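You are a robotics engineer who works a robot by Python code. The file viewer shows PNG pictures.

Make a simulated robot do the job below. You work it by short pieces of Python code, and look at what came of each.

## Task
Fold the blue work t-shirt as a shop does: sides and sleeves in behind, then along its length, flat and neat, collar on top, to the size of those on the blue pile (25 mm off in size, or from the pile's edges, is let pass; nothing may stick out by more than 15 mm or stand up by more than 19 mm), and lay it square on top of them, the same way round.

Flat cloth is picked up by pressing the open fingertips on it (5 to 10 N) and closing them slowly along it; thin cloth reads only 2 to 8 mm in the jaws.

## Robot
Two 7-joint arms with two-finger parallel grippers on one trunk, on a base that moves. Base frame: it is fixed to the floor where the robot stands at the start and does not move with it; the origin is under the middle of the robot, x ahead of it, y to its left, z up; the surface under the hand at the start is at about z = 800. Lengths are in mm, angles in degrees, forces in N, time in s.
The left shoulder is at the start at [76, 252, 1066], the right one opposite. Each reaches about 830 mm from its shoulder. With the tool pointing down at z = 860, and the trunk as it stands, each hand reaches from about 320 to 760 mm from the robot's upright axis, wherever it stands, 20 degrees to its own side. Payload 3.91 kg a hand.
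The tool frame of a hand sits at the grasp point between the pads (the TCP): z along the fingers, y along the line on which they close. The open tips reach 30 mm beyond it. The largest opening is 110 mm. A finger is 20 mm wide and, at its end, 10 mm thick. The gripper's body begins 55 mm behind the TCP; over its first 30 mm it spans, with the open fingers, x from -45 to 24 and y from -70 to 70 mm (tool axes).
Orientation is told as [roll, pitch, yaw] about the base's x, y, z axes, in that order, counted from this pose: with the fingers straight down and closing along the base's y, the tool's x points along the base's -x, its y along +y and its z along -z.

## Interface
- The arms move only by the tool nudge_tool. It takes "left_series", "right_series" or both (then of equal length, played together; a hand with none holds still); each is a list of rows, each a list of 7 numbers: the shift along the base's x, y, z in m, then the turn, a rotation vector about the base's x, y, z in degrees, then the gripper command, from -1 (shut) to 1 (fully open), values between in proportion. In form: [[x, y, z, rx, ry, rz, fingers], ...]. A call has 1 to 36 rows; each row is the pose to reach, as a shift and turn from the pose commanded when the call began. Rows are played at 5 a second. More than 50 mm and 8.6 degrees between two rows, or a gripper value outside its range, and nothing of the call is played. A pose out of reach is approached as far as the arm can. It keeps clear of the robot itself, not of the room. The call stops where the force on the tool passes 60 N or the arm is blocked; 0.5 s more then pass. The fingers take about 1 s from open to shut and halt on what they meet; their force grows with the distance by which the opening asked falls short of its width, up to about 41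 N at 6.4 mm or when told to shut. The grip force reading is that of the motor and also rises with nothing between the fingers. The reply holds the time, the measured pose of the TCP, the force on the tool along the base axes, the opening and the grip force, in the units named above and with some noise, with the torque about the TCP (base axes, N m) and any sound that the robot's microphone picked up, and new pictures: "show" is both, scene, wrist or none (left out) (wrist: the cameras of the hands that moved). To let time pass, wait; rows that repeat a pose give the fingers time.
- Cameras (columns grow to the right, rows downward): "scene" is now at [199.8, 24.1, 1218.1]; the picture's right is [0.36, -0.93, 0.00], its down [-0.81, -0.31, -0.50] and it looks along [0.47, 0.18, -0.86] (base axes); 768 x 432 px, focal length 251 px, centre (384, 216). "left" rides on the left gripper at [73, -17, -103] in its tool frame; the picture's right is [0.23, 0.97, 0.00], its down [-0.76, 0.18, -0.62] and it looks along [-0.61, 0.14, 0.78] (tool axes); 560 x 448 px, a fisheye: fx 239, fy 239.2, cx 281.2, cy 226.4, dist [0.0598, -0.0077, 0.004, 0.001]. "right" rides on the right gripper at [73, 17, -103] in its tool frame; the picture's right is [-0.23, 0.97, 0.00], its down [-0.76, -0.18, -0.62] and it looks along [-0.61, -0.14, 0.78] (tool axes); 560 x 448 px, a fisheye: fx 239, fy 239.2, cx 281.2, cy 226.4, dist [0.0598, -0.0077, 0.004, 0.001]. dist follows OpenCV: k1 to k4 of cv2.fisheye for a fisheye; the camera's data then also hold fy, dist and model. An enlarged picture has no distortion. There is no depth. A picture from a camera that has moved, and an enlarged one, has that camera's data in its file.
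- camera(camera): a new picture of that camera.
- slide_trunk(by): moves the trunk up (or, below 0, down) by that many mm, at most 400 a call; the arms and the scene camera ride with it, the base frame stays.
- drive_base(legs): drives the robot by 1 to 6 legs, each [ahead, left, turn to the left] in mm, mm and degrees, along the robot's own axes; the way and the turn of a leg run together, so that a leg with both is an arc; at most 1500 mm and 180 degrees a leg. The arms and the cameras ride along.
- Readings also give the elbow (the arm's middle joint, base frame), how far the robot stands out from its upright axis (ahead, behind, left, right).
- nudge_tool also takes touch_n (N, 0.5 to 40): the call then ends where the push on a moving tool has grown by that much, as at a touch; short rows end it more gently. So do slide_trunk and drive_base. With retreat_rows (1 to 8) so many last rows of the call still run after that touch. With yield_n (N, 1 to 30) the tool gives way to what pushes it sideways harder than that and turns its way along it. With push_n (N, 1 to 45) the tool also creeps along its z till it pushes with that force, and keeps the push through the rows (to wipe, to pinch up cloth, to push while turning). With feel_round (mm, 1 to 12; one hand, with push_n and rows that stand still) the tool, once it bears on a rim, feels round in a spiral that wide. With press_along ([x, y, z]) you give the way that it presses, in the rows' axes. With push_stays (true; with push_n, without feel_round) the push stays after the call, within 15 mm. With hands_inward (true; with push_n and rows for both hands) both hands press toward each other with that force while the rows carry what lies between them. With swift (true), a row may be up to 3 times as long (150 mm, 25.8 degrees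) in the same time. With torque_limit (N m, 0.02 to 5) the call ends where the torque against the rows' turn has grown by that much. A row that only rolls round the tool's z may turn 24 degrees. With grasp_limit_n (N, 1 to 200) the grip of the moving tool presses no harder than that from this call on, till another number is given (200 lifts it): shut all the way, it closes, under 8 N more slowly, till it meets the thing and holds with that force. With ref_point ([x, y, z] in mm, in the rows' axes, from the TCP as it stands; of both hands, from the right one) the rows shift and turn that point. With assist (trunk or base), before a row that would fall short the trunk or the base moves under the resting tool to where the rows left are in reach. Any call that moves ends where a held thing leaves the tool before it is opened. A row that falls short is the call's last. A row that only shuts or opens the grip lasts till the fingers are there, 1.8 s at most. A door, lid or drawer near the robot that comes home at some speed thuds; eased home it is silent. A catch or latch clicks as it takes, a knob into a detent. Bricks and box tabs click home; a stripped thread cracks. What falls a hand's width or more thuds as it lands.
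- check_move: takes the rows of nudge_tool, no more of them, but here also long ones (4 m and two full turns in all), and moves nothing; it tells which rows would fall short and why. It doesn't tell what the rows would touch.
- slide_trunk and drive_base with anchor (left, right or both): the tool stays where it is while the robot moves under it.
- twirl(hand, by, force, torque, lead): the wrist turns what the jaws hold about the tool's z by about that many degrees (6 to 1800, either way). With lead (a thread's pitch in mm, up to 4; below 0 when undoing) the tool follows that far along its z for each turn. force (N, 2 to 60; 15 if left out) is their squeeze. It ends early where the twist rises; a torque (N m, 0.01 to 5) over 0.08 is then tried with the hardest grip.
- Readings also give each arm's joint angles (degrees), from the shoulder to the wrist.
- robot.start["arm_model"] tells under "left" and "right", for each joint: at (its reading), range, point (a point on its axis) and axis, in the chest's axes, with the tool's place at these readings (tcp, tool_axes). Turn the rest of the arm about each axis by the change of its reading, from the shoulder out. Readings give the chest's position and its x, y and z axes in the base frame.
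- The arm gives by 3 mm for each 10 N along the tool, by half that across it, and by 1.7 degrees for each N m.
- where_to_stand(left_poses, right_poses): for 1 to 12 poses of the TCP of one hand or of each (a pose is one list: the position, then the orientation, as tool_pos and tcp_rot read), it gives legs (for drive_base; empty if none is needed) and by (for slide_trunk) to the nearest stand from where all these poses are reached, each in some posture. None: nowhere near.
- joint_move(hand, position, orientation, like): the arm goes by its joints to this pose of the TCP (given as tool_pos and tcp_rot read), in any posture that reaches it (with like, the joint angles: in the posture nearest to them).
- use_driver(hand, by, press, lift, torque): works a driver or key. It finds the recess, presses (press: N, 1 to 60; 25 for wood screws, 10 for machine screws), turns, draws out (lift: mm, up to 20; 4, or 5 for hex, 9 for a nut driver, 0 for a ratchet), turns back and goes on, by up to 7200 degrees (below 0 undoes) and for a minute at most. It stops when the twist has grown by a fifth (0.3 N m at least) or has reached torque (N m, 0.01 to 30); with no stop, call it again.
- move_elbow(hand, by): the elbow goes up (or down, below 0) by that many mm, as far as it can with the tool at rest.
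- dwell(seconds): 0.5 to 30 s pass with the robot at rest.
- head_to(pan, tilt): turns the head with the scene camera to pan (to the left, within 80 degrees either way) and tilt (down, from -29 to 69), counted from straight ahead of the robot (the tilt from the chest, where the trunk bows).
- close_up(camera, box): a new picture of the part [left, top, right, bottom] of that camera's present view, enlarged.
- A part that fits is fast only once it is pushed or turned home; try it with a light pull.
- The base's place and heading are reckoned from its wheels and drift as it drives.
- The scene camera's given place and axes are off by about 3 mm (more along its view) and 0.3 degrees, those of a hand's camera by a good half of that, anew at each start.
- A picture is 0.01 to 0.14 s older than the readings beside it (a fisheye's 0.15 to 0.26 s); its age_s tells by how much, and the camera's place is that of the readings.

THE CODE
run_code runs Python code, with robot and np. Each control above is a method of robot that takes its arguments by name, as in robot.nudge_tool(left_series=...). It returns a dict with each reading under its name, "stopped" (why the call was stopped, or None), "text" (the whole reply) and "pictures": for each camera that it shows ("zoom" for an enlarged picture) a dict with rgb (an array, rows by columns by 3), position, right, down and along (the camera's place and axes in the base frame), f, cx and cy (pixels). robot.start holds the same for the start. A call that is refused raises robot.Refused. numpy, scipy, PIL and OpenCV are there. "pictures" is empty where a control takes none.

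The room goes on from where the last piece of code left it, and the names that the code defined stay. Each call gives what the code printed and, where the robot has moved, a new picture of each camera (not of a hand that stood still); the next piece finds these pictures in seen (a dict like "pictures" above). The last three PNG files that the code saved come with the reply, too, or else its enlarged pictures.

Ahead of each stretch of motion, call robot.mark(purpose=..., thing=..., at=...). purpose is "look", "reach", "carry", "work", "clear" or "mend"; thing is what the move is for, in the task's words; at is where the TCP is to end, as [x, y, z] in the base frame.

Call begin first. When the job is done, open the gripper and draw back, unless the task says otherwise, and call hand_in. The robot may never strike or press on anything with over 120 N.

Request:
begin()

```text
The code runs in /workdir/runs/start0.
clock: 0.0
left_tool_pos: [486.6, 363.3, 1030.7]
left_tcp_rot: [0.2, -0.1, -0.3]
left_wrist_force: [0.0, 0.0, 0.0]
left_moment: [0.0, 0.0, 0.0]
left_gripper_width: 110.0
left_grip_force: 0.2
left_joint angles: [125.1, 60.7, -67.0, 101.5, -83.1, 114.9, -137.7]
left_elbow: [261.9, 529.0, 1088.1]
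right_tool_pos: [519.9, -99.6, 1063.4]
right_tcp_rot: [-0.1, 0.1, 0.2]
right_wrist_force: [0.0, 0.0, 0.0]
right_moment: [0.0, 0.0, 0.0]
right_gripper_width: 110.0
right_grip_force: 0.1
right_joint angles: [129.7, 21.2, -67.9, 87.1, -83.4, 115.1, -111.4]
right_elbow: [392.0, -347.1, 1120.2]
trunk travel left (down, up): [-329.0, 185.0]
robot x, y, heading: [-2.0, -0.7, -0.0]
stands out: [570.0, 310.0, 600.0, 420.0]
chest position: [59.4, -0.1, 1077.0]
chest axes: [[0.8481, 0.0, -0.5298], [0.0, 1.0, 0.0], [0.5298, 0.0, 0.8481]]
head pan, tilt: [21.1, 59.8]
at 0 s; pictures: scene, right, left
```

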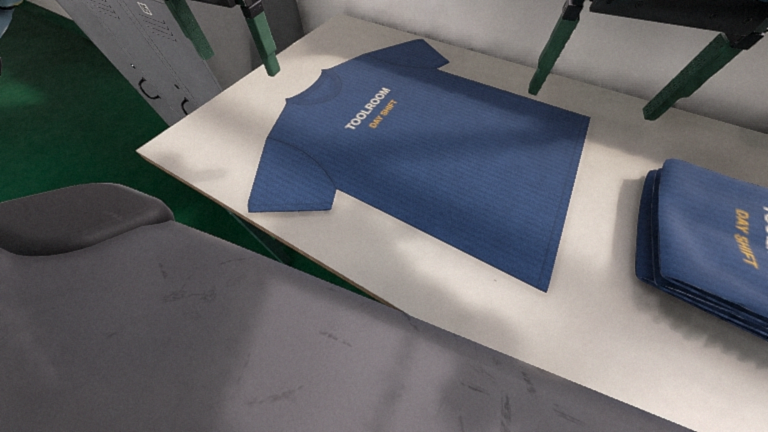

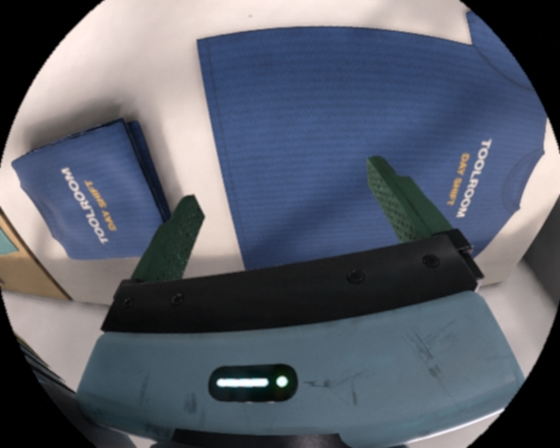

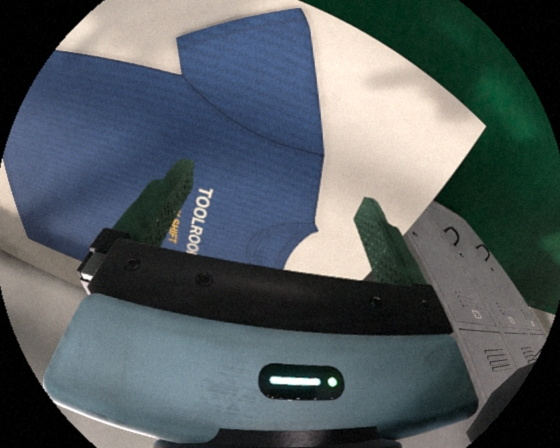

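```python
print(robot.start.keys())
for k,v in robot.start['pictures'].items():
    print(k,{a:(b if a!='rgb' else b.shape) for a,b in v.items()})
print(robot.start['arm_model'])
import os; print(os.getcwd(), os.listdir('.'))
r=robot.close_up(camera='scene',box=[560,120,768,360])
print(r['text'])
r=robot.close_up(camera='right',box=[0,100,200,280])
r=robot.close_up(camera='scene',box=[220,10,620,310])
```

```text
dict_keys(['stopped', 'text', 'clock', 'left_tool_pos', 'left_tcp_rot', 'left_wrist_force', 'left_moment', 'left_gripper_width', 'left_grip_force', 'left_joint angles', 'left_elbow', 'right_tool_pos', 'right_tcp_rot', 'right_wrist_force', 'right_moment', 'right_gripper_width', 'right_grip_force', 'right_joint angles', 'right_elbow', 'trunk travel left (down, up)', 'robot x, y, heading', 'stands out', 'chest position', 'chest axes', 'head pan, tilt', 'pictures', 'arm_model'])
scene {'position': array([ 199.8,   24.1, 1218.1]), 'right': array([ 0.3607, -0.9327,  0.    ]), 'down': array([-0.8064, -0.3119, -0.5025]), 'along': array([ 0.4687,  0.1813, -0.8646]), 'f': 250.6, 'cx': 384.0, 'cy': 216.0, 'age_s': 0.024, 'rgb': (432, 768, 3)}
right {'position': array([ 447.4,  -82.7, 1166.5]), 'right': array([ 0.2226,  0.9749, -0.0017]), 'down': array([ 0.763 , -0.1732,  0.6227]), 'along': array([ 0.6068, -0.1401, -0.7824]), 'f': 239.0, 'cx': 281.2, 'cy': 226.4, 'fy': 239.2, 'dist': array([ 0.0598, -0.0077,  0.004 ,  0.001 ]), 'model': 'fisheye', 'age_s': 0.204, 'rgb': (448, 560, 3)}
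left {'position': array([ 413.1,  346.7, 1134. ]), 'right': array([-0.2232,  0.9748,  0.0021]), 'down': array([0.7609, 0.1729, 0.6255]), 'along': array([ 0.6093,  0.1411, -0.7803]), 'f': 239.0, 'cx': 281.2, 'cy': 226.4, 'fy': 239.2, 'dist': array([ 0.0598, -0.0077,  0.004 ,  0.001 ]), 'model': 'fisheye', 'age_s': 0.233, 'rgb': (448, 560, 3)}
{'left': {'at': [125.14, 60.74, -67.0, 101.5, -83.07, 114.86, -137.71], 'range': [[-66.0, 170.0], [-23.0, 147.0], [-147.0, 147.0], [2.0, 144.0], [-164.0, 164.0], [-115.0, 115.0], [-172.0, 172.0]], 'point': [[20.0, 182.0, 0.0], [20.0, 252.0, 0.0], [59.9, 339.1, 28.1], [166.0, 528.8, 117.1], [214.1, 491.4, 199.8], [285.8, 362.9, 348.1], [315.0, 363.1, 301.5]], 'axis': [[0.0, -1.0, 0.0], [-0.5755, 0.0, 0.8178], [-0.3997, -0.8724, -0.2813], [0.8086, -0.191, -0.5566], [-0.3435, 0.6148, -0.7099], [0.5719, 0.7365, 0.3612], [-0.5315, -0.0027, 0.8471]], 'slides': [False, False, False, False, False, False, False], 'tcp': [386.8, 363.4, 187.2], 'tool_axes': [[-0.8471, 0.0047, -0.5315], [0.0026, 1.0, 0.0048], [0.5315, 0.0027, -0.8471]]}, 'right': {'at': [129.69, 21.22, -67.93, 87.15, -83.39, 115.14, -111.43], 'range': [[-66.0, 170.0], [-23.0, 147.0], [-147.0, 147.0], [2.0, 144.0], [-164.0, 164.0], [-115.0, 115.0], [-172.0, 172.0]], 'point': [[20.0, -182.0, 0.0], [20.0, -252.0, 0.0], [91.6, -288.1, 59.4], [259.3, -346.5, 213.2], [286.0, -275.6, 282.7], [297.3, -99.1, 393.9], [326.3, -99.2, 347.2]], 'axis': [[0.0, -1.0, 0.0], [0.6386, 0.0, -0.7695], [0.7174, -0.3619, 0.5953], [-0.6965, -0.3503, 0.6262], [0.0537, 0.8448, 0.5324], [-0.791, 0.3614, -0.4937], [0.5289, -0.0017, -0.8487]], 'slides': [False, False, False, False, False, False, False], 'tcp': [397.7, -99.5, 232.6], 'tool_axes': [[-0.8487, -0.0043, -0.5289], [-0.0027, 1.0, -0.0037], [0.5289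, -0.0017, -0.8487]]}}
/workdir/runs/start0 ['now.json', '.link', '.new', '.mark', '.shown', 'printed.txt', 'pics']
1.80 times; it has an f, cx and cy of its own
at 0 s; pictures: 002_zoom.png, 003_zoom.png, 004_zoom.png
```

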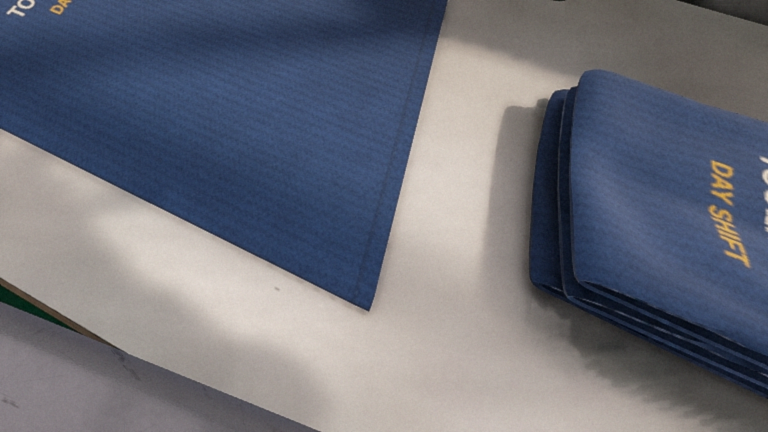

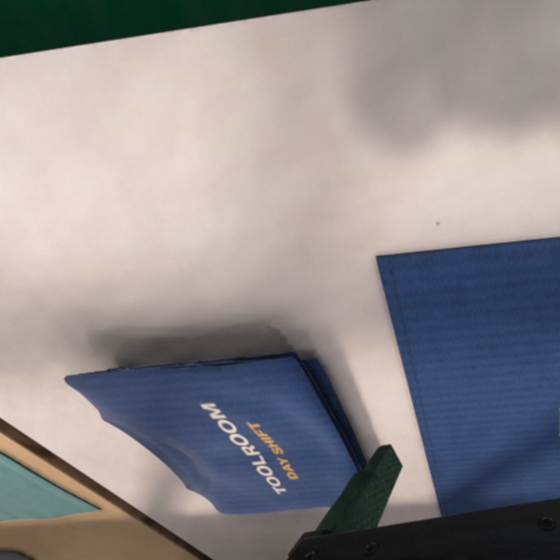

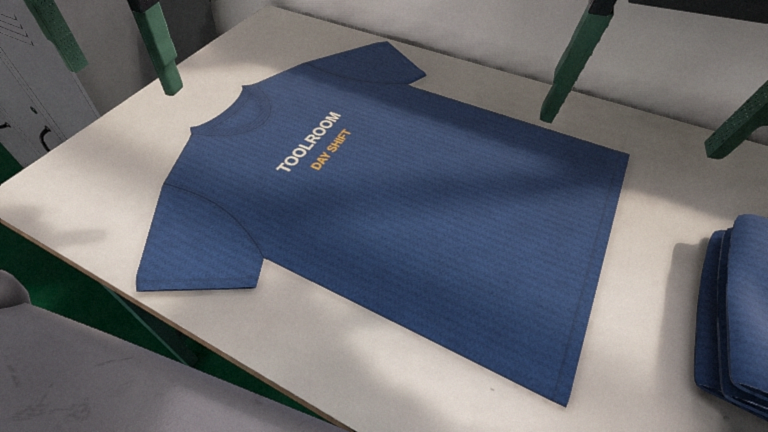

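```python
import cv2
from PIL import Image, ImageDraw
def proj(p,P):
    P=np.asarray(P,float); d=P-p['position']
    x=d@p['right']; y=d@p['down']; z=d@p['along']
    if p.get('model')=='fisheye':
        r=np.hypot(x,y); th=np.arctan2(r,z); k=p['dist']
        td=th*(1+k[0]*th**2+k[1]*th**4+k[2]*th**6+k[3]*th**8)
        s=td/np.maximum(r,1e-9)
        u=p['f']*x*s+p['cx']; v=p['fy']*y*s+p['cy']
        bad=th>1.25
    else:
        u=p['f']*x/z+p['cx']; v=p['f']*y/z+p['cy']; bad=z<=1
    return np.stack([np.where(bad,-1000,u),np.where(bad,-1000,v)],-1)
def ray(p,u,v):
    if p.get('model')=='fisheye':
        a=(u-p['cx'])/p['f']; b=(v-p['cy'])/p['fy']; td=np.hypot(a,b); th=td; k=p['dist']
        for i in range(30): th=td/(1+k[0]*th**2+k[1]*th**4+k[2]*th**6+k[3]*th**8)
        s=np.sin(th)/max(td,1e-9); d=a*s*p['right']+b*s*p['down']+np.cos(th)*p['along']
    else:
        d=(u-p['cx'])/p['f']*p['right']+(v-p['cy'])/p['f']*p['down']+p['along']
    return d/np.linalg.norm(d)
def hit(p,u,v,z=800):
    d=ray(p,u,v); return p['position']+d*(z-p['position'][2])/d[2]
def tri(obs):
    A=np.zeros((3,3));b=np.zeros(3)
    for p,u,v in obs:
        d=ray(p,u,v);M=np.eye(3)-np.outer(d,d);A+=M;b+=M@p['position']
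    X=np.linalg.solve(A,b)
    return X,[float(np.linalg.norm(np.cross(X-p['position'],ray(p,u,v)))) for p,u,v in obs]
def ortho(p,name=None,z=800,xr=(200,950),yr=(-700,700),s=1.0,grid=100,gain=1.0):
    xs=np.arange(xr[1],xr[0],-1/s); ys=np.arange(yr[1],yr[0],-1/s)
    X,Y=np.meshgrid(xs,ys,indexing='ij')
    uv=proj(p,np.stack([X,Y,np.full_like(X,z)],-1)).astype(np.float32)
    im=cv2.remap(p['rgb'],uv[...,0],uv[...,1],cv2.INTER_CUBIC)
    im=np.clip(im.astype(float)*gain,0,255).astype(np.uint8)
    if name:
        I=Image.fromarray(im); D=ImageDraw.Draw(I,'RGBA')
        if grid:
          for x in range(int(np.ceil(xr[0]/grid))*grid,int(xr[1])+1,grid):
            D.line([(0,(xr[1]-x)*s),(I.width,(xr[1]-x)*s)],fill=(255,255,0,70)); D.text((2,(xr[1]-x)*s),str(x),fill=(255,0,0))
          for y in range(int(np.ceil(yr[0]/grid))*grid,int(yr[1])+1,grid):
            D.line([((yr[1]-y)*s,0),((yr[1]-y)*s,I.height)],fill=(255,255,0,70)); D.text(((yr[1]-y)*s+2,2),str(y),fill=(255,0,0))
        I.save(name)
    return im
S0=robot.start['pictures']
robot.mark(purpose='look',thing='blue pile',at=[520,-100,1063])
r=robot.head_to(pan=-22,tilt=58)
print(r['text'])
S1=r['pictures']['scene']
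ortho(S0['scene'],'o0.png',xr=(150,1000),yr=(-700,800),s=0.9)
ortho(S1,'o1.png',xr=(150,1000),yr=(-800,700),s=0.9)
ortho(S0['right'],'o2.png',xr=(150,1000),yr=(-800,700),s=0.9)
```

```text
clock: 1.5
left_tool_pos: [486.6, 363.4, 1030.7]
left_tcp_rot: [0.2, -0.1, -0.3]
left_wrist_force: [0.1, -0.1, 0.0]
left_moment: [0.01, 0.02, 0.0]
left_gripper_width: 110.0
left_grip_force: 0.0
left_joint angles: [125.1, 60.7, -67.0, 101.5, -83.1, 114.9, -137.7]
left_elbow: [261.9, 529.0, 1088.1]
right_tool_pos: [519.9, -99.6, 1063.4]
right_tcp_rot: [-0.1, 0.1, 0.2]
right_wrist_force: [-0.1, 0.2, 0.0]
right_moment: [-0.03, -0.03, 0.0]
right_gripper_width: 110.0
right_grip_force: 0.1
right_joint angles: [129.7, 21.2, -67.9, 87.1, -83.4, 115.1, -111.4]
right_elbow: [392.0, -347.1, 1120.2]
trunk travel left (down, up): [-329.0, 185.0]
robot x, y, heading: [-2.0, -0.7, -0.0]
stands out: [570.0, 310.0, 600.0, 420.0]
chest position: [59.4, -0.1, 1077.0]
chest axes: [[0.8481, 0.0, -0.5298], [0.0, 1.0, 0.0], [0.5298, 0.0, 0.8481]]
head pan, tilt: [-22.0, 58.0]
at 2 s; pictures: scene, o0.png, o1.png, o2.png
```

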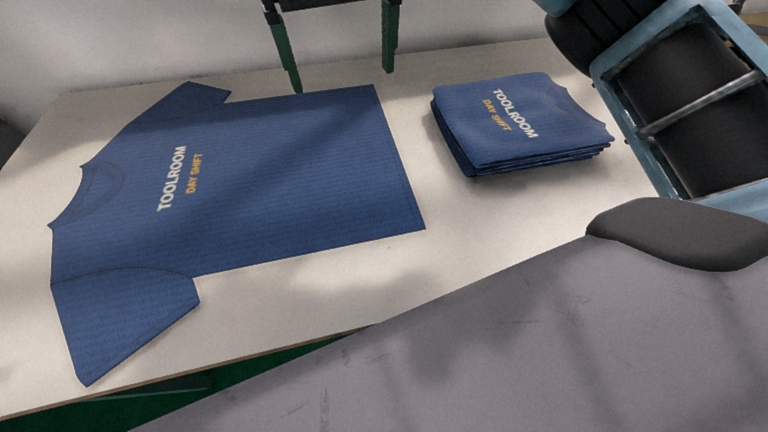

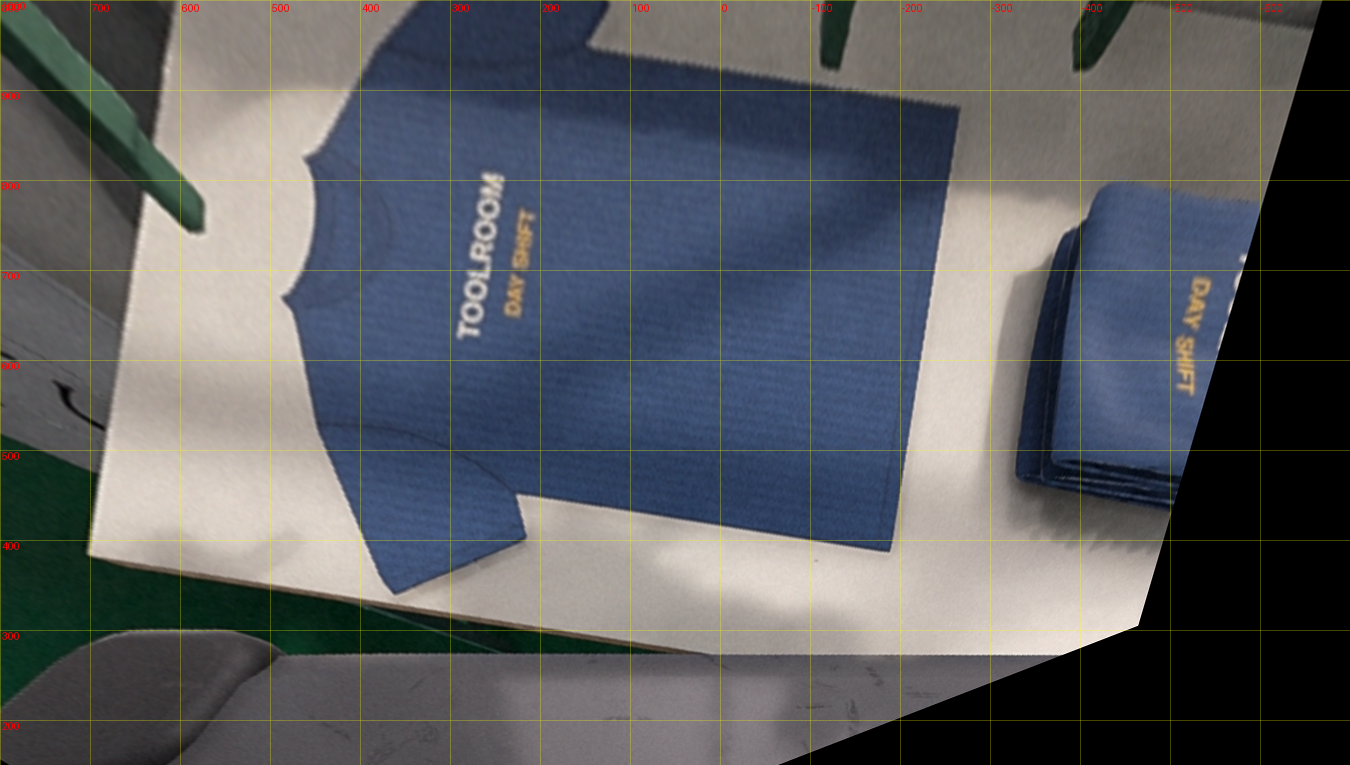

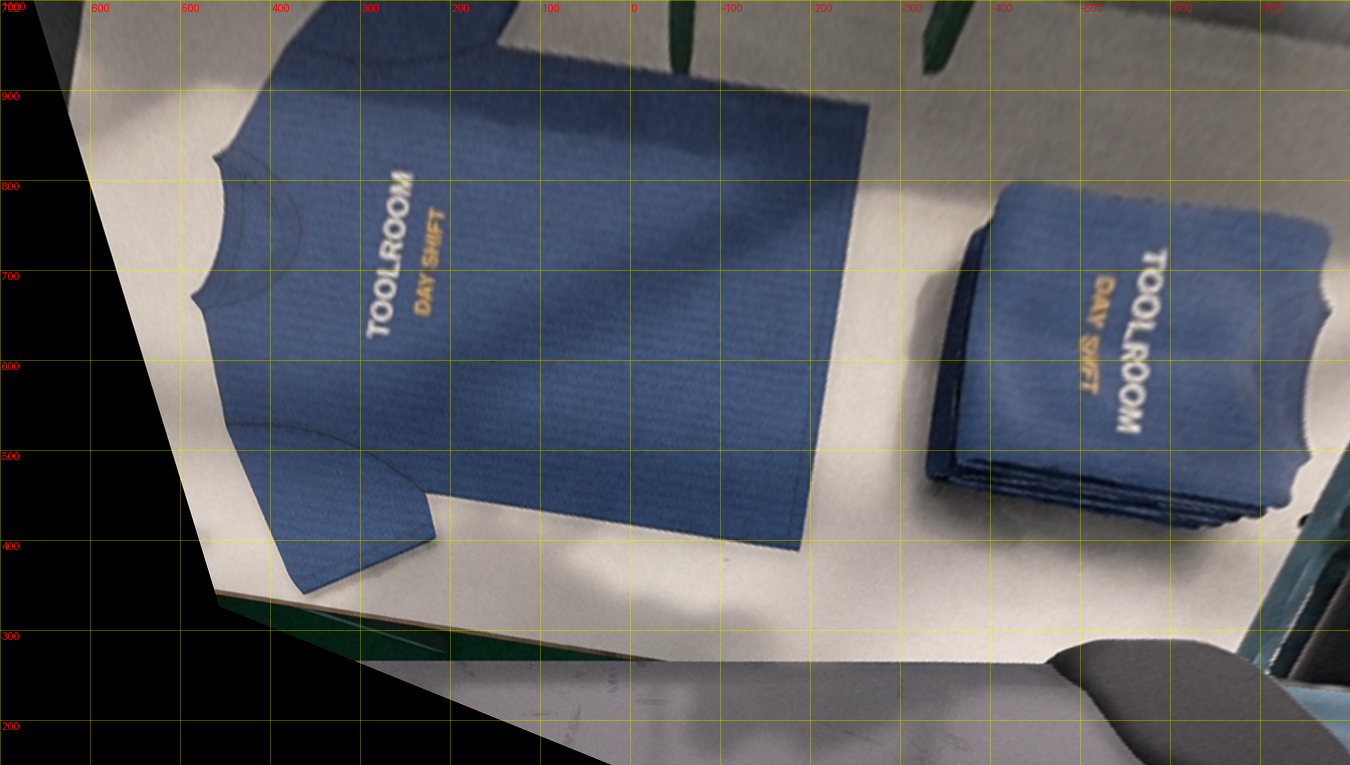

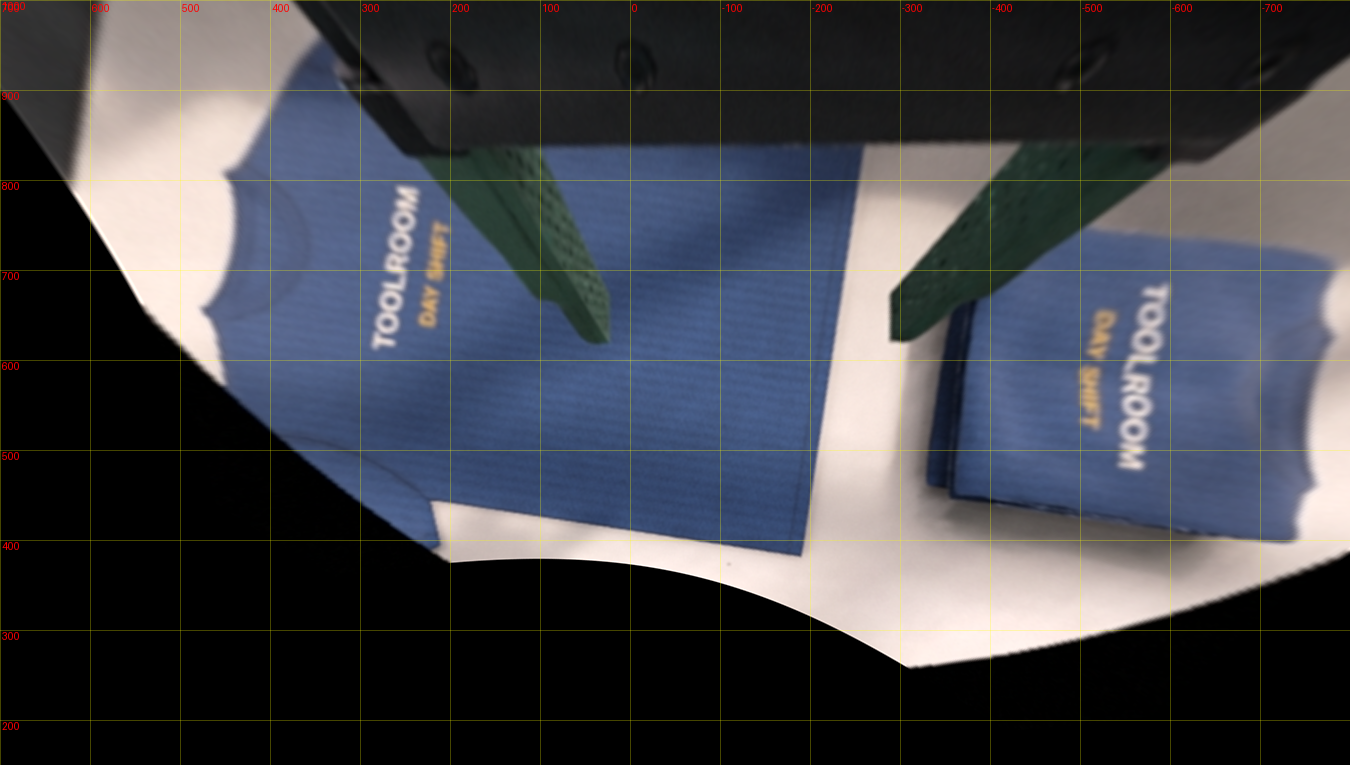

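```python
def zoom(cam,box,name=None):
    r=robot.close_up(camera=cam,box=[int(b) for b in box]); p=r['pictures']['zoom']
    if name: Image.fromarray(p['rgb']).save(name)
    return p
Zs=zoom('scene',[415,60,630,190],'z1.png')
Zr=zoom('right',[5,110,185,280],'z2.png')
Zc=zoom('scene',[30,140,210,250],'z3.png')
print({a:(b if a!='rgb' else b.shape) for a,b in Zs.items()})
print({a:(b if a!='rgb' else b.shape) for a,b in Zr.items()})
```

```text
{'position': array([ 201.3,  -25.9, 1220.2]), 'right': array([-0.375, -0.927,  0.   ]), 'down': array([-0.7866,  0.3182, -0.5293]), 'along': array([ 0.4906, -0.1985, -0.8485]), 'f': 832.6, 'cx': -76.2, 'cy': 518.4, 'age_s': 0.028, 'rgb': (432, 768, 3)}
{'position': array([ 447.4,  -82.7, 1166.5]), 'right': array([ 0.2227,  0.9749, -0.0017]), 'down': array([ 0.763 , -0.1732,  0.6227]), 'along': array([ 0.6068, -0.1401, -0.7824]), 'f': 222.4, 'cx': 476.7, 'cy': 476.7, 'age_s': 0.209, 'rgb': (560, 560, 3)}
at 2 s; pictures: z1.png, z2.png, z3.png
```

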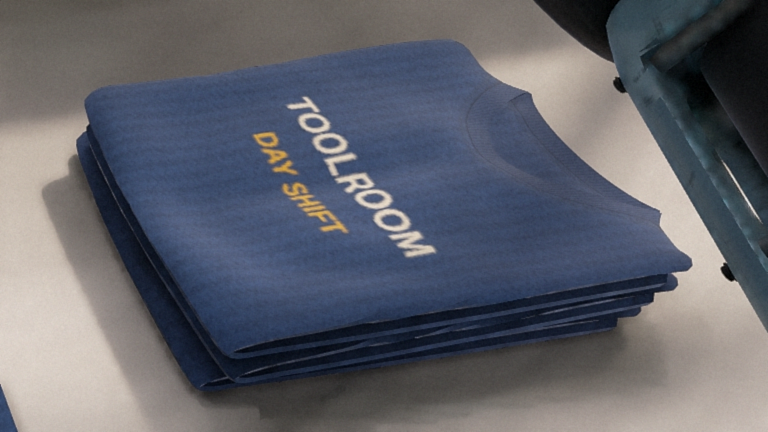

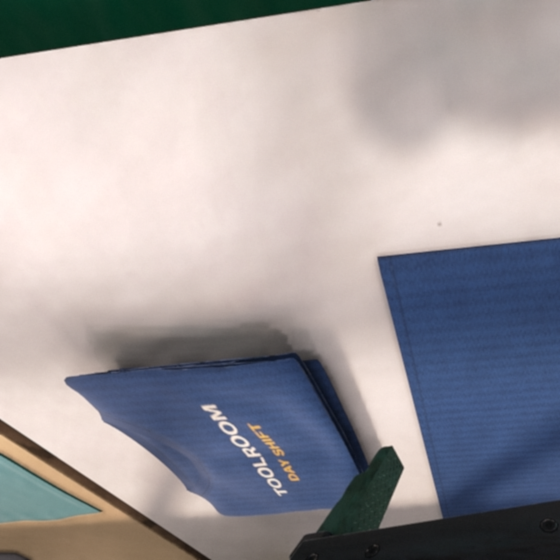

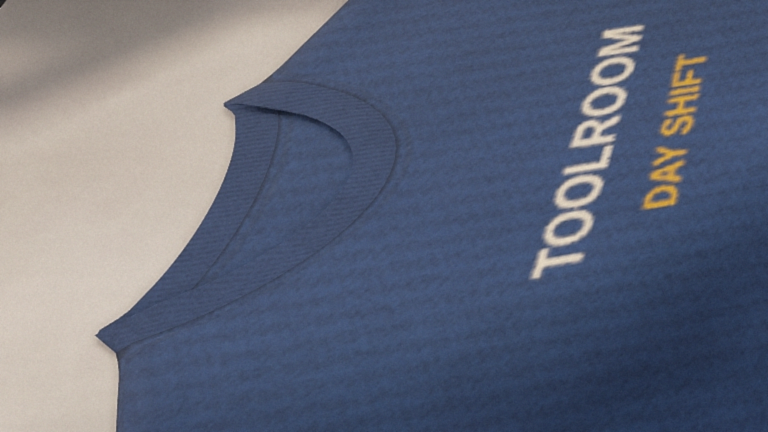

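```python
Za=zoom('scene',[370,180,470,240],'z1.png')
Zb=zoom('scene',[70,280,230,390],'z2.png')
Zc2=zoom('scene',[450,125,620,185],'z3.png')
```

```text
at 2 s; pictures: z1.png, z2.png, z3.png
```

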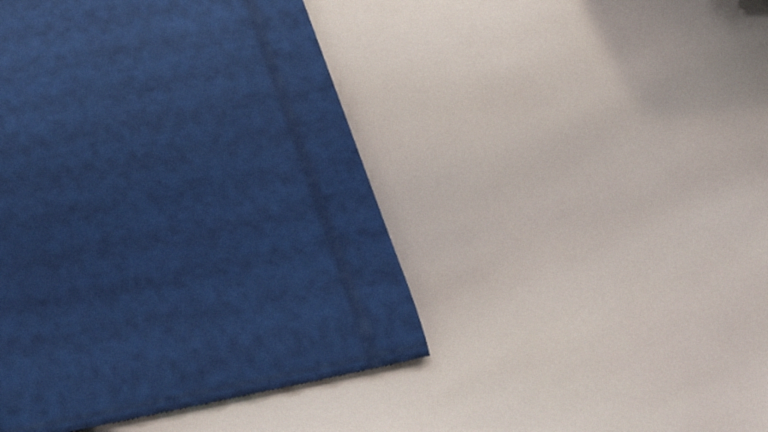

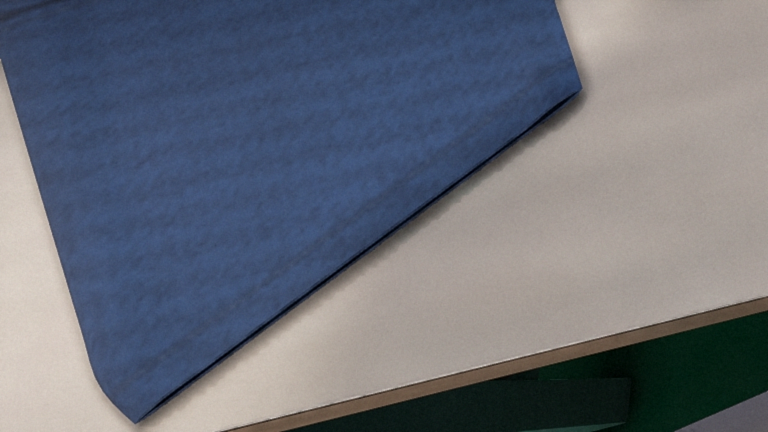

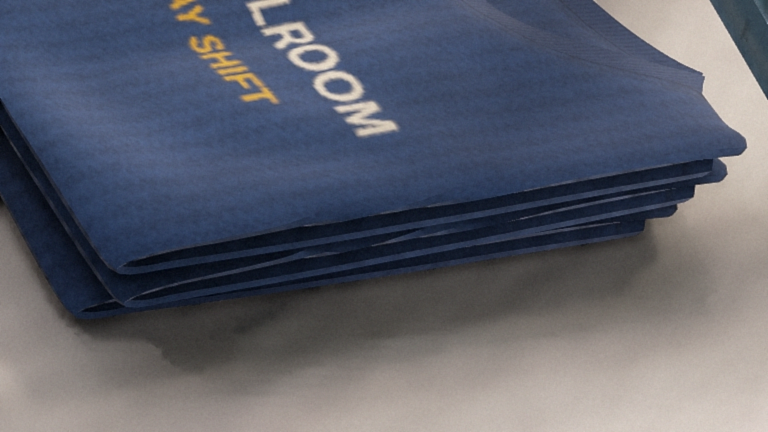

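```python
np.set_printoptions(precision=1,suppress=True)
print('hem near',tri([(Za,429,355),(Zr,379,257)]))
print('pile collar near',tri([(Zs,660,212),(Zr,103,421)]))
print('pile shoulder near',tri([(Zs,692,262),(Zr,66,380)]))
print('pile collar far',tri([(Zs,531,94),(Zr,189,491)]))
print('pile fold near',tri([(Zs,229,354),(Zr,297,354)]))
print('pile T',tri([(Zs,298,103),(Zr,280,491)]))
print('pile M',tri([(Zs,421,254),(Zr,209,407)]))
print('pile bottom near',tri([(Zs,200,390),(Zr,316,360)]))
Zl=zoom('left',[160,0,340,160],'z1.png')
Zl2=zoom('left',[230,150,360,280],'z2.png')
Zf=zoom('scene',[130,65,400,130],'z3.png')
```

```text
hem near (array([ 384. , -185.8,  804.9]), [0.2142758190669049, 0.2142758190669398])
pile collar near (array([ 461.8, -685.4,  841. ]), [0.46325198799952494, 0.4632519879996554])
pile shoulder near (array([ 406.9, -637.9,  854.9]), [0.8773808998479904, 0.877380899848121])
pile collar far (array([ 612. , -714.7,  835.5]), [0.18513619798341882, 0.18513619798354766])
pile fold near (array([ 448.8, -315.8,  856.6]), [3.0292210472522543, 3.0292210472523204])
pile T (array([ 633.5, -493.8,  866.4]), [0.348228943089674, 0.3482289430895979])
pile M (array([ 479.2, -485.2,  854.3]), [0.3245570972834776, 0.3245570972834988])
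pile bottom near (array([ 462.1, -323.7,  810.5]), [0.988294239850165, 0.9882942398500311])
at 2 s; pictures: z1.png, z2.png, z3.png
```

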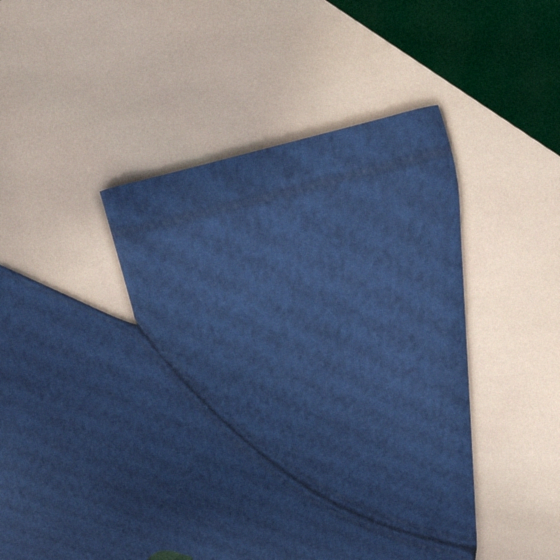

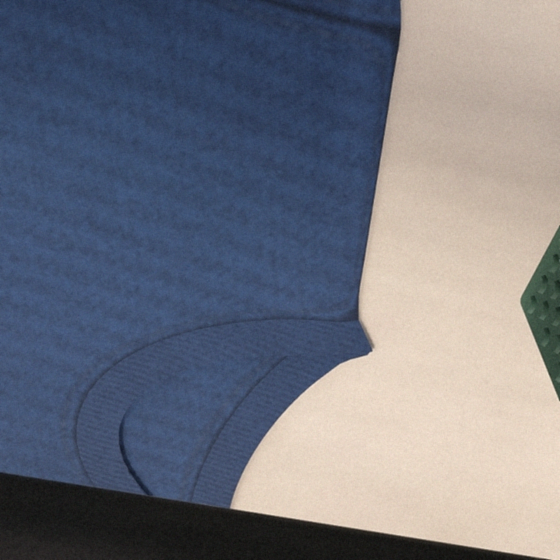

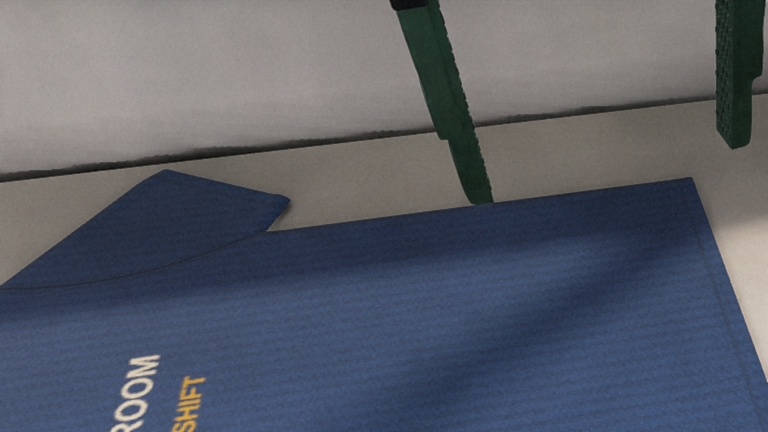

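```python
print('sleeve top',tri([(Zl,438,105),(Zb,137,423)]))
print('sleeve low',tri([(Zl,101,191),(Zb,582,90)]))
print('collar near',tri([(Zl2,373,350),(Zc,96,335)]))
z=805
pts={'hemN':hit(Za,429,355,z),'hemF':hit(Zf,692,178,z),'pitF':hit(Zf,265,232,z),'slF_low':hit(Zf,291,200,z),'slF_top':hit(Zf,166,169,z),
'colN':hit(Zc,96,335,z),'colF':hit(Zc,224,105,z),'slN_top':hit(Zb,137,423,z),'slN_low':hit(Zb,582,90,z),'pitN':hit(Zl,137,324,z),'shN':hit(Zl2,401,32,z),'neckN':hit(Zl2,359,320,z),
'tabN1':hit(Zb,220,431,801),'tabN2':hit(Zb,767,297,801),'tabF1':hit(Zf,0,182,801),'tabF2':hit(Zf,700,100,801),'tabNL':hit(S0['scene'],136,151,801)}
for k,v in pts.items(): print(k,v)
hm=(pts['hemN']+pts['hemF'])/2; cm=(pts['colN']+pts['colF'])/2
d=cm-hm; print(hm,cm,np.linalg.norm(d),np.degrees(np.arctan2(d[1],d[0]))-90)
ev=d/np.linalg.norm(d); eu=np.array([ev[1],-ev[0],0])
def uv(P): return np.array([(P-hm)@eu,(P-hm)@ev,P[2]])
for k,v in pts.items(): print(k,uv(v))
for k,P in dict(colN=[461.8,-685.4,841],shN=[406.9,-637.9,855],colF=[612,-714.7,835.5],foldN=[448.8,-315.8,856.6],bot=[462.1,-323.7,810.5]).items(): print('pile',k,uv(np.array(P)))
for zz in (850,857,864):
  print(zz,[uv(hit(Zs,u,v,zz)) for u,v in [(86,97),(105,86),(455,40),(229,354),(692,262),(280,68)]])
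ortho(Zs,'o1.png',z=857,xr=(350,800),yr=(-800,-250),s=2,grid=50,gain=1.4)
ortho(Zr,'o2.png',z=857,xr=(350,800),yr=(-800,-250),s=2,grid=50,gain=1.2);
```

```text
sleeve top (array([339.5, 356.6, 803.8]), [2.66713461560727, 2.6671346156072873])
sleeve low (array([400.8, 210.9, 805.7]), [1.7584145282331838, 1.758414528233191])
collar near (array([656.8, 472.1, 813.3]), [1.8792691168171074, 1.8792691168168134])
hemN [ 383.9 -186.   805. ]
hemF [ 872.  -263.6  805. ]
pitF [940.3 146.4 805. ]
slF_low [985.5 119.4 805. ]
slF_top [1091.3  234.9  805. ]
colN [663.4 481.7 805. ]
colF [815.6 457.3 805. ]
slN_top [337.  357.4 805. ]
slN_low [399.4 211.9 805. ]
pitN [450.1 222.  805. ]
shN [526.4 438.5 805. ]
neckN [650.7 463.8 805. ]
tabN1 [324.7 333.6 801. ]
tabN2 [295.4 151.5 801. ]
tabF1 [1138.1  395.3  801. ]
tabF2 [1022.1 -330.1  801. ]
tabNL [382.1 697.4 801. ]
[ 628.  -224.8  805. ] [739.5 469.5 805. ] 703.2149304004594 -9.127734572949691
hemN [-247.1   -0.4  805. ]
hemF [247.1   0.4 805. ]
pitF [249.5 416.1 805. ]
slF_low [298.5 396.5 805. ]
slF_top [384.5 527.4 805. ]
colN [-77.  703.2 805. ]
colF [ 77.  703.2 805. ]
slN_top [-379.6  528.6  805. ]
slN_low [-294.9  394.9  805. ]
pitN [-246.5  412.9  805. ]
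shN [-205.5  638.8  805. ]
neckN [-86.8 683.5 805. ]
tabN1 [-388.   503.2  801. ]
tabN2 [-388.1  318.7  801. ]
tabF1 [405.4 693.1 801. ]
tabF2 [405.9 -41.4 801. ]
tabNL [-389.1  871.5  801. ]
pile colN [ -91.  -481.1  841. ]
pile shN [-152.7 -443.   855. ]
pile colF [  62.  -486.2  835.5]
pile foldN [-162.5 -118.3  856.6]
pile bot [-148.1 -124.   810.5]
850 [array([ 115.3, -128.9,  850. ]), array([ 126., -148.,  850.]), array([ 124.4, -448.6,  850. ]), array([-155.6, -126.5,  850. ]), array([-147.9, -452.3,  850. ]), array([ 118.7, -291.2,  850. ])]
857 [array([ 104.6, -124. ,  857. ]), array([ 115.1, -142.7,  857. ]), array([ 113.4, -437.7,  857. ]), array([-161.2, -121.7,  857. ]), array([-153.6, -441.3,  857. ]), array([ 107.9, -283.3,  857. ])]
864 [array([  93.8, -119.1,  864. ]), array([ 104.1, -137.5,  864. ]), array([ 102.5, -426.8,  864. ]), array([-166.8, -116.9,  864. ]), array([-159.4, -430.3,  864. ]), array([  97. , -275.3,  864. ])]
at 2 s; pictures: o1.png, o2.png
```

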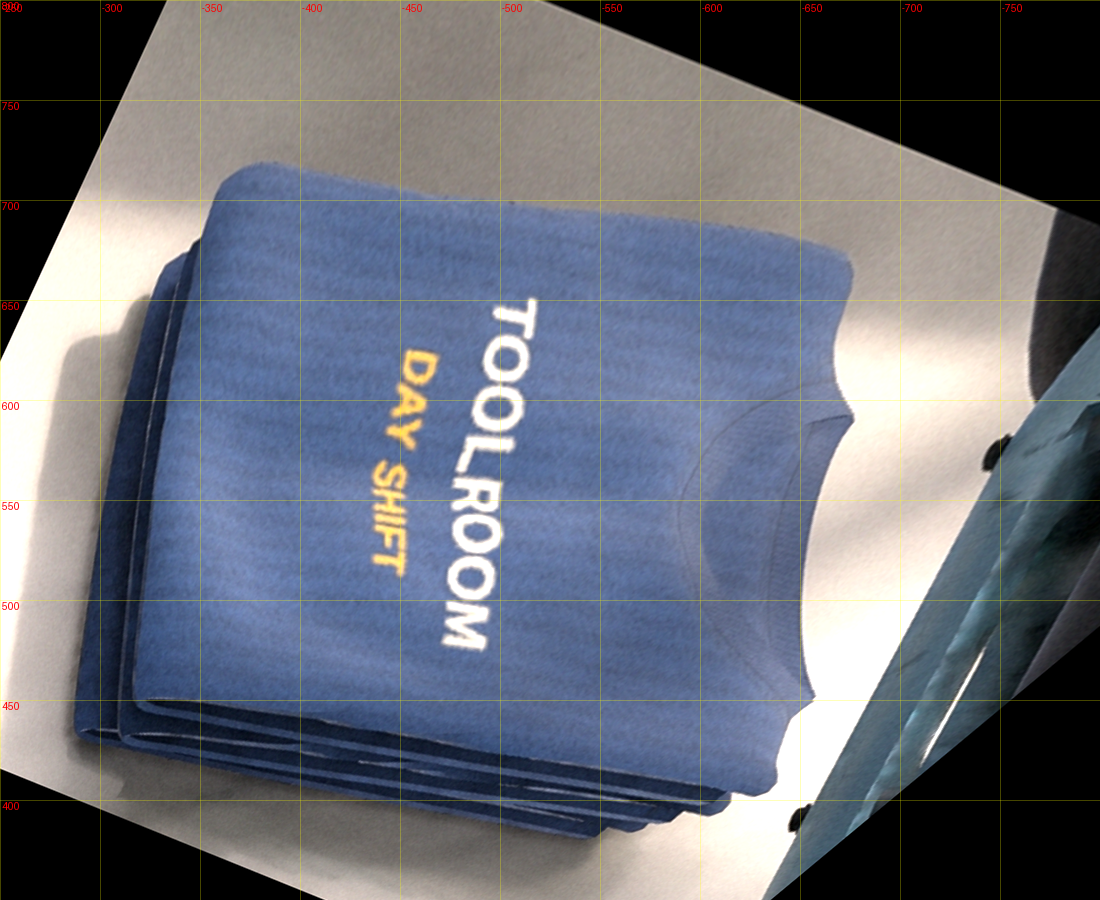

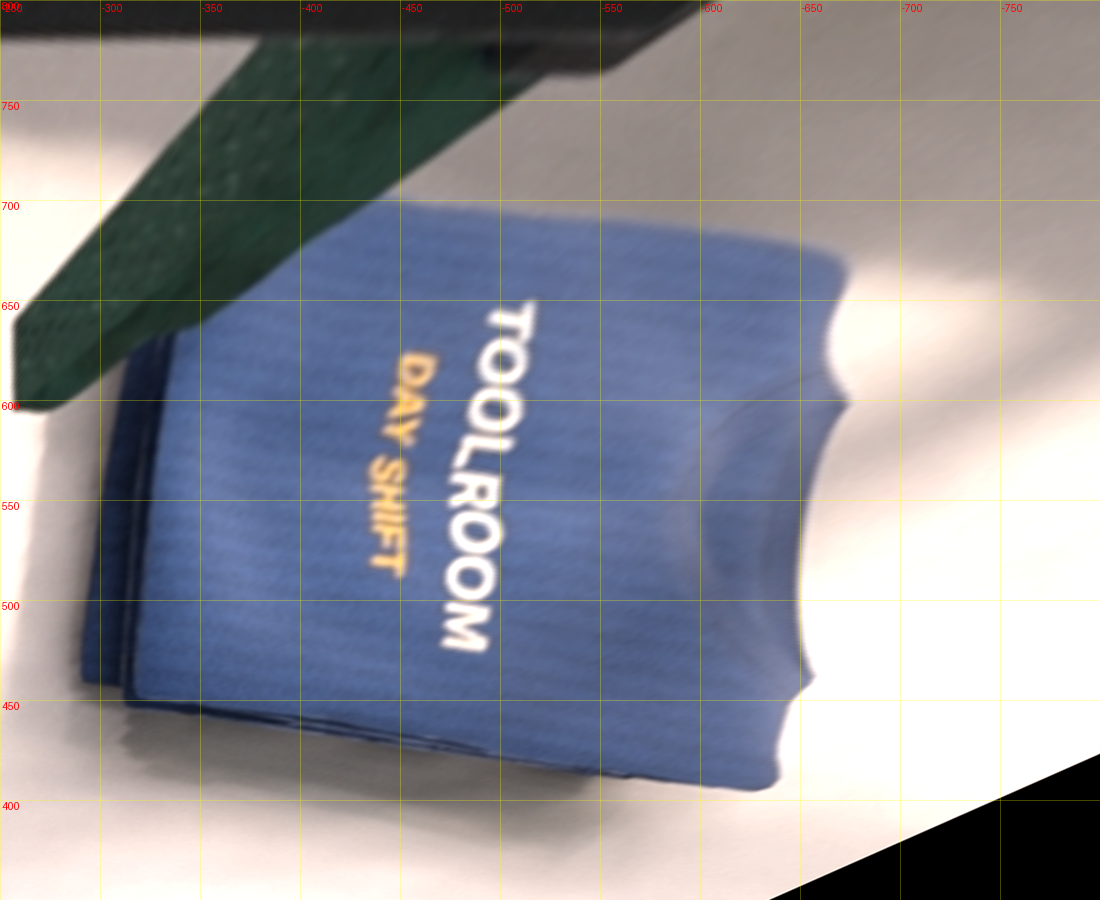

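```python
from scipy.spatial.transform import Rotation as Ro
from scipy.optimize import least_squares
hm=np.array([hm[0],hm[1],0.]); ez=np.array([0,0,1.]); TH=np.degrees(np.arctan2(eu[1],eu[0]))
def W(u,v,z): return hm+u*eu+v*ev+z*ez
def UV(P): P=np.asarray(P,float); return np.array([(P-hm)@eu,(P-hm)@ev,P[2]])
F0=np.diag([-1.,1,-1])
def Rrpy(r): return Ro.from_euler('xyz',r,degrees=True)
AM=robot.start['arm_model']
def fk(h,q):
    m=AM[h]; R=np.eye(3); t=np.zeros(3); P=[]
    for i in range(7):
        a=np.array(m['axis'][i]); a=a/np.linalg.norm(a); p=np.array(m['point'][i])
        P.append(R@p+t)
        Ri=Ro.from_rotvec(a*np.radians(q[i]-m['at'][i])).as_matrix()
        t=R@(p-Ri@p)+t; R=R@Ri
    return R@np.array(m['tcp'])+t, R@np.array(m['tool_axes']).T, P
def ik(h,P,Rw,cp,cA,q0=None,marg=2):
    m=AM[h]; lo=np.array(m['range'])[:,0]+marg; hi=np.array(m['range'])[:,1]-marg
    A=np.array(cA).T; Pc=A.T@(np.array(P)-np.array(cp)); Rc=A.T@Rw.as_matrix()@F0
    q0=np.clip(m['at'] if q0 is None else q0,lo+.1,hi-.1)
    def f(q):
        p,R,_=fk(h,q); return np.r_[p-Pc,200*Ro.from_matrix(R@Rc.T).as_rotvec(),0.01*(q-q0)]
    s=least_squares(f,q0,bounds=(lo,hi),max_nfev=60); e=f(s.x)
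    return s.x,np.linalg.norm(e[:3]),np.degrees(np.linalg.norm(e[3:6])/200),A@fk(h,s.x)[2][3]+cp
cp=np.array(robot.start['chest position']); cA=robot.start['chest axes']
def Rt(yaw,tilt): return Ro.from_rotvec([0,-tilt,0],degrees=True)*Ro.from_rotvec([0,0,yaw],degrees=True)
for h,sg,j7 in (('left',1,-60),('right',-1,120)):
    q=np.array(AM[h]['at']); q[6]=j7
    for (x,z,t) in [(593,803,0),(650,1070,0),(650,1070,20),(650,1070,35),(520,930,35),(420,810,35),(380,810,35),(587,803,0),(352,1060,0),(400,1060,0),(450,1060,0),(450,1060,15),(500,930,-15),(587,810,-25),(550,810,-30)]:
        R=Rt(90,t); P=np.array([x,sg*309,z])+R.apply([0,0,30])
        q,e,ea,el=ik(h,P,R,cp,cA,q); print(h,x,z,t,q,round(e,1),round(ea,1),el)
print('locker foot',hit(S0['scene'],165,122,0),UV(hit(S0['scene'],165,122,0)),UV(hit(S0['scene'],80,0,0)))
print(robot.where_to_stand(left_poses=[list(W(-137,638,835))+[0,0,81]],right_poses=[list(W(-137,20,835))+[0,0,81]]))
```

```text
left 593 803 0 [109.   44.9 -77.1  82.3 -99.6  92.4 -53.8] 0.0 0.0 [ 327.6  466.2 1015.3]
left 650 1070 0 [140.6  25.5 -82.2  42.5 -90.1 113.  -71.9] 0.0 0.0 [ 371.9  368.3 1170. ]
left 650 1070 20 [137.7  41.4 -77.8  75.2 -95.5  98.2 -57. ] 0.0 0.0 [ 333.6  449.9 1145.4]
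left 650 1070 35 [ 134.8   50.   -76.3   92.3 -104.2   87.   -49. ] 0.0 0.0 [ 305.3  487.9 1125.8]
left 520 930 35 [ 122.8   70.9  -82.1  130.  -114.5   78.7  -29.1] 0.0 0.0 [ 213.5  556.5 1072.5]
left 420 810 35 [ 122.7   79.9 -108.9  142.  -134.5   65.4  -17.5] 20.4 3.9 [ 163.   574.5 1057.8]
left 380 810 35 [ 147.1   82.6 -134.5  142.  -127.8   59.6  -22.1] 43.9 9.2 [ 143.1  579.2 1074.4]
left 587 803 0 [ 132.5   44.2 -114.1   84.1  -80.5   74.3  -53. ] 0.0 0.0 [ 332.   464.2 1101.2]
left 352 1060 0 [166.7  67.5 -98.  124.2 -56.4 107.4 -29.3] 0.0 0.0 [ 189.3  548.  1172.2]
left 400 1060 0 [163.4  62.7 -99.6 115.7 -60.8 106.1 -34.4] 0.0 0.0 [ 213.8  534.2 1180.7]
left 450 1060 0 [ 160.2   57.3 -100.9  105.9  -64.2  104.9  -40. ] 0.0 0.0 [ 240.5  516.2 1188.3]
left 450 1060 15 [162.4  64.  -98.8 117.9 -73.6  97.2 -35.9] 0.0 0.0 [ 210.8  538.  1174.8]
left 500 930 -15 [ 142.4   49.2 -106.6   91.5  -67.1  100.3  -49. ] 0.0 0.0 [ 303.5  485.1 1141.8]
left 587 810 -25 [ 124.    27.3 -109.1   48.1  -68.2  101.5  -71.1] 0.0 0.0 [ 385.2  379.5 1067.3]
left 550 810 -30 [ 124.5   31.8 -109.6   57.5  -66.1  103.4  -66.2] 0.0 0.0 [ 374.3  403.1 1069.4]
right 593 803 0 [108.8  44.9 -76.8  82.4 -99.7  92.5 126.2] 0.0 0.0 [ 327.5 -466.3 1014.6]
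right 650 1070 0 [140.6  25.5 -82.2  42.6 -90.  113.  108.2] 0.0 0.0 [ 371.9 -368.7 1169.9]
right 650 1070 20 [137.7  41.4 -77.9  75.2 -95.5  98.2 123.1] 0.0 0.0 [ 333.6 -450.2 1145.5]
right 650 1070 35 [ 134.9   50.   -76.4   92.3 -104.2   87.   131. ] 0.0 0.0 [ 305.3 -488.1 1125.9]
right 520 930 35 [ 122.9   70.9  -82.1  130.1 -114.4   78.7  150.9] 0.0 0.0 [ 213.5 -556.7 1072.6]
right 420 810 35 [  72.1   78.4  -54.9  142.  -134.2   72.5  155.1] 20.5 3.9 [ 148.1 -573.2 1007.9]
right 380 810 35 [  30.7   60.8   -4.5  142.  -129.9   87.4  135. ] 44.0 9.3 [ 102.5 -541.5  901.4]
right 587 803 0 [  86.1   34.5  -37.3   84.2 -124.9  113.   118.5] 0.0 0.0 [ 320.8 -425.6  918.7]
right 352 1060 0 [150.4  67.4 -79.2 124.2 -58.1 113.  154.6] 0.0 0.0 [ 210.3 -547.9 1145.3]
right 400 1060 0 [148.1  62.8 -81.1 115.7 -63.7 112.7 149.3] 0.0 0.0 [ 234.7 -534.5 1149.1]
right 450 1060 0 [146.2  57.6 -82.8 105.9 -68.7 112.3 143.4] 0.0 0.0 [ 260.5 -517.1 1153.2]
right 450 1060 15 [147.   63.9 -80.4 117.9 -77.1 104.2 146. ] 0.0 0.0 [ 230.8 -538.1 1144.1]
right 500 930 -15 [131.   50.3 -90.1  91.5 -73.6 107.8 133.8] 0.0 0.0 [ 309.1 -488.9 1103.4]
right 587 810 -25 [118.8  28.4 -95.7  48.2 -78.7 106.3 110.5] 0.0 0.0 [ 382.8 -383.9 1046.5]
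right 550 810 -30 [118.2  33.  -95.8  57.5 -75.7 109.  115.8] 0.0 0.0 [ 370.9 -408.3 1044. ]
locker foot [1021.3 2030.     0. ] [  30.6 2288.6    0. ] [ 853.6 4911.4    0. ]
{'stopped': None, 'text': 'legs: [[75.0, 0.0, 0.0]]\nby: 0.0', 'legs': [[75.0, 0.0, 0.0]], 'by': 0.0, 'pictures': {}}
at 2 s; pictures: scene
```

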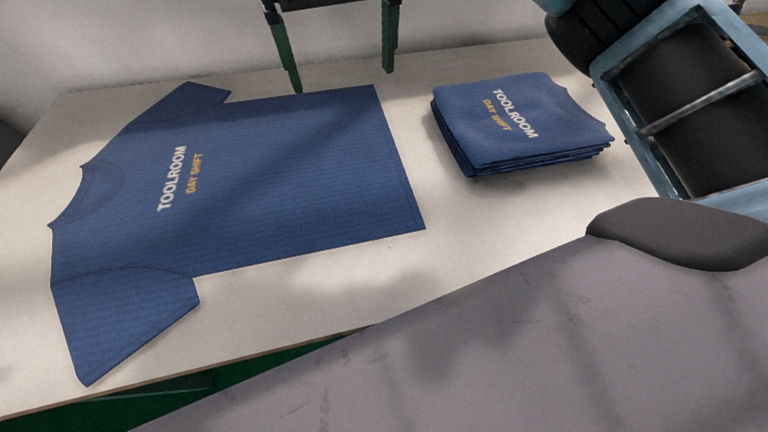

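```python
last=r=robot.start
def leg_to(cur,x,y,hd):
    dx,dy=x-cur[0],y-cur[1]; t=hd-cur[2]; a=np.radians(cur[2]+t/2)
    k=1 if abs(t)<1e-3 else (np.radians(t)/2)/np.sin(np.radians(t)/2)
    return [float(k*(dx*np.cos(a)+dy*np.sin(a))),float(k*(-dx*np.sin(a)+dy*np.cos(a))),float(t)]
T=W(-760,329,0); leg=leg_to(robot.start['robot x, y, heading'],T[0],T[1],TH); print(T,leg)
robot.mark(purpose='reach',thing='blue work t-shirt',at=list(W(-137,638,835)))
r=robot.drive_base(legs=[leg])
last=r=robot.head_to(pan=0,tilt=52)
print(r['text'])
def orthoT(p,name=None,z=805,ur=(-420,420),vr=(-100,800),s=1.2,grid=50,gain=1.3,marks=()):
    us=np.arange(ur[1],ur[0],-1/s); vs=np.arange(vr[1],vr[0],-1/s)
    U,V=np.meshgrid(us,vs,indexing='ij')
    P=hm+U[...,None]*eu+V[...,None]*ev+z*ez
    q=proj(p,P).astype(np.float32)
    im=cv2.remap(p['rgb'],q[...,0],q[...,1],cv2.INTER_CUBIC)
    im=np.clip(im.astype(float)*gain,0,255).astype(np.uint8)
    I=Image.fromarray(im); D=ImageDraw.Draw(I,'RGBA')
    if grid:
        for x in range(int(np.ceil(ur[0]/grid))*grid,int(ur[1])+1,grid):
            D.line([(0,(ur[1]-x)*s),(I.width,(ur[1]-x)*s)],fill=(255,255,0,50)); D.text((2,(ur[1]-x)*s),str(x),fill=(255,0,0))
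        for y in range(int(np.ceil(vr[0]/grid))*grid,int(vr[1])+1,grid):
            D.line([((vr[1]-y)*s,0),((vr[1]-y)*s,I.height)],fill=(255,255,0,50)); D.text(((vr[1]-y)*s+2,2),str(y),fill=(255,0,0))
    for m in marks:
        a,b=(vr[1]-m[1])*s,(ur[1]-m[0])*s; D.ellipse([a-3,b-3,a+3,b+3],outline=(255,0,0,255))
    if name: I.save(name)
    return I
S2=r['pictures']['scene']
orthoT(S2,'o1.png',marks=[uv(v) for v in pts.values()]);
```

```text
[-70.2 220.6   0. ] [-85.700415548745, 215.41126834621906, -9.127734572949697]
clock: 5.6
left_tool_pos: [470.8, 500.6, 1030.7]
left_tcp_rot: [0.2, -0.1, -9.6]
left_wrist_force: [0.0, 0.0, 0.1]
left_moment: [0.0, -0.01, 0.0]
left_gripper_width: 110.0
left_grip_force: 0.0
left_joint angles: [125.1, 60.7, -67.0, 101.5, -83.1, 114.9, -137.7]
left_elbow: [275.9, 700.1, 1087.9]
right_tool_pos: [428.7, 38.5, 1063.5]
right_tcp_rot: [-0.1, 0.1, -9.1]
right_wrist_force: [-0.1, 0.3, -0.1]
right_moment: [-0.04, -0.02, 0.01]
right_gripper_width: 110.0
right_grip_force: 0.0
right_joint angles: [129.7, 21.2, -67.9, 87.1, -83.4, 115.1, -111.4]
right_elbow: [263.1, -185.1, 1119.8]
trunk travel left (down, up): [-329.0, 185.0]
robot x, y, heading: [-71.2, 220.6, -9.3]
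stands out: [570.0, 310.0, 600.0, 420.0]
chest position: [-9.7, 211.5, 1076.9]
chest axes: [[0.8369, -0.1375, -0.5298], [0.1621, 0.9868, 0.0], [0.5228, -0.0859, 0.8481]]
head pan, tilt: [0.0, 52.0]
at 6 s; pictures: scene, right, left, o1.png
```

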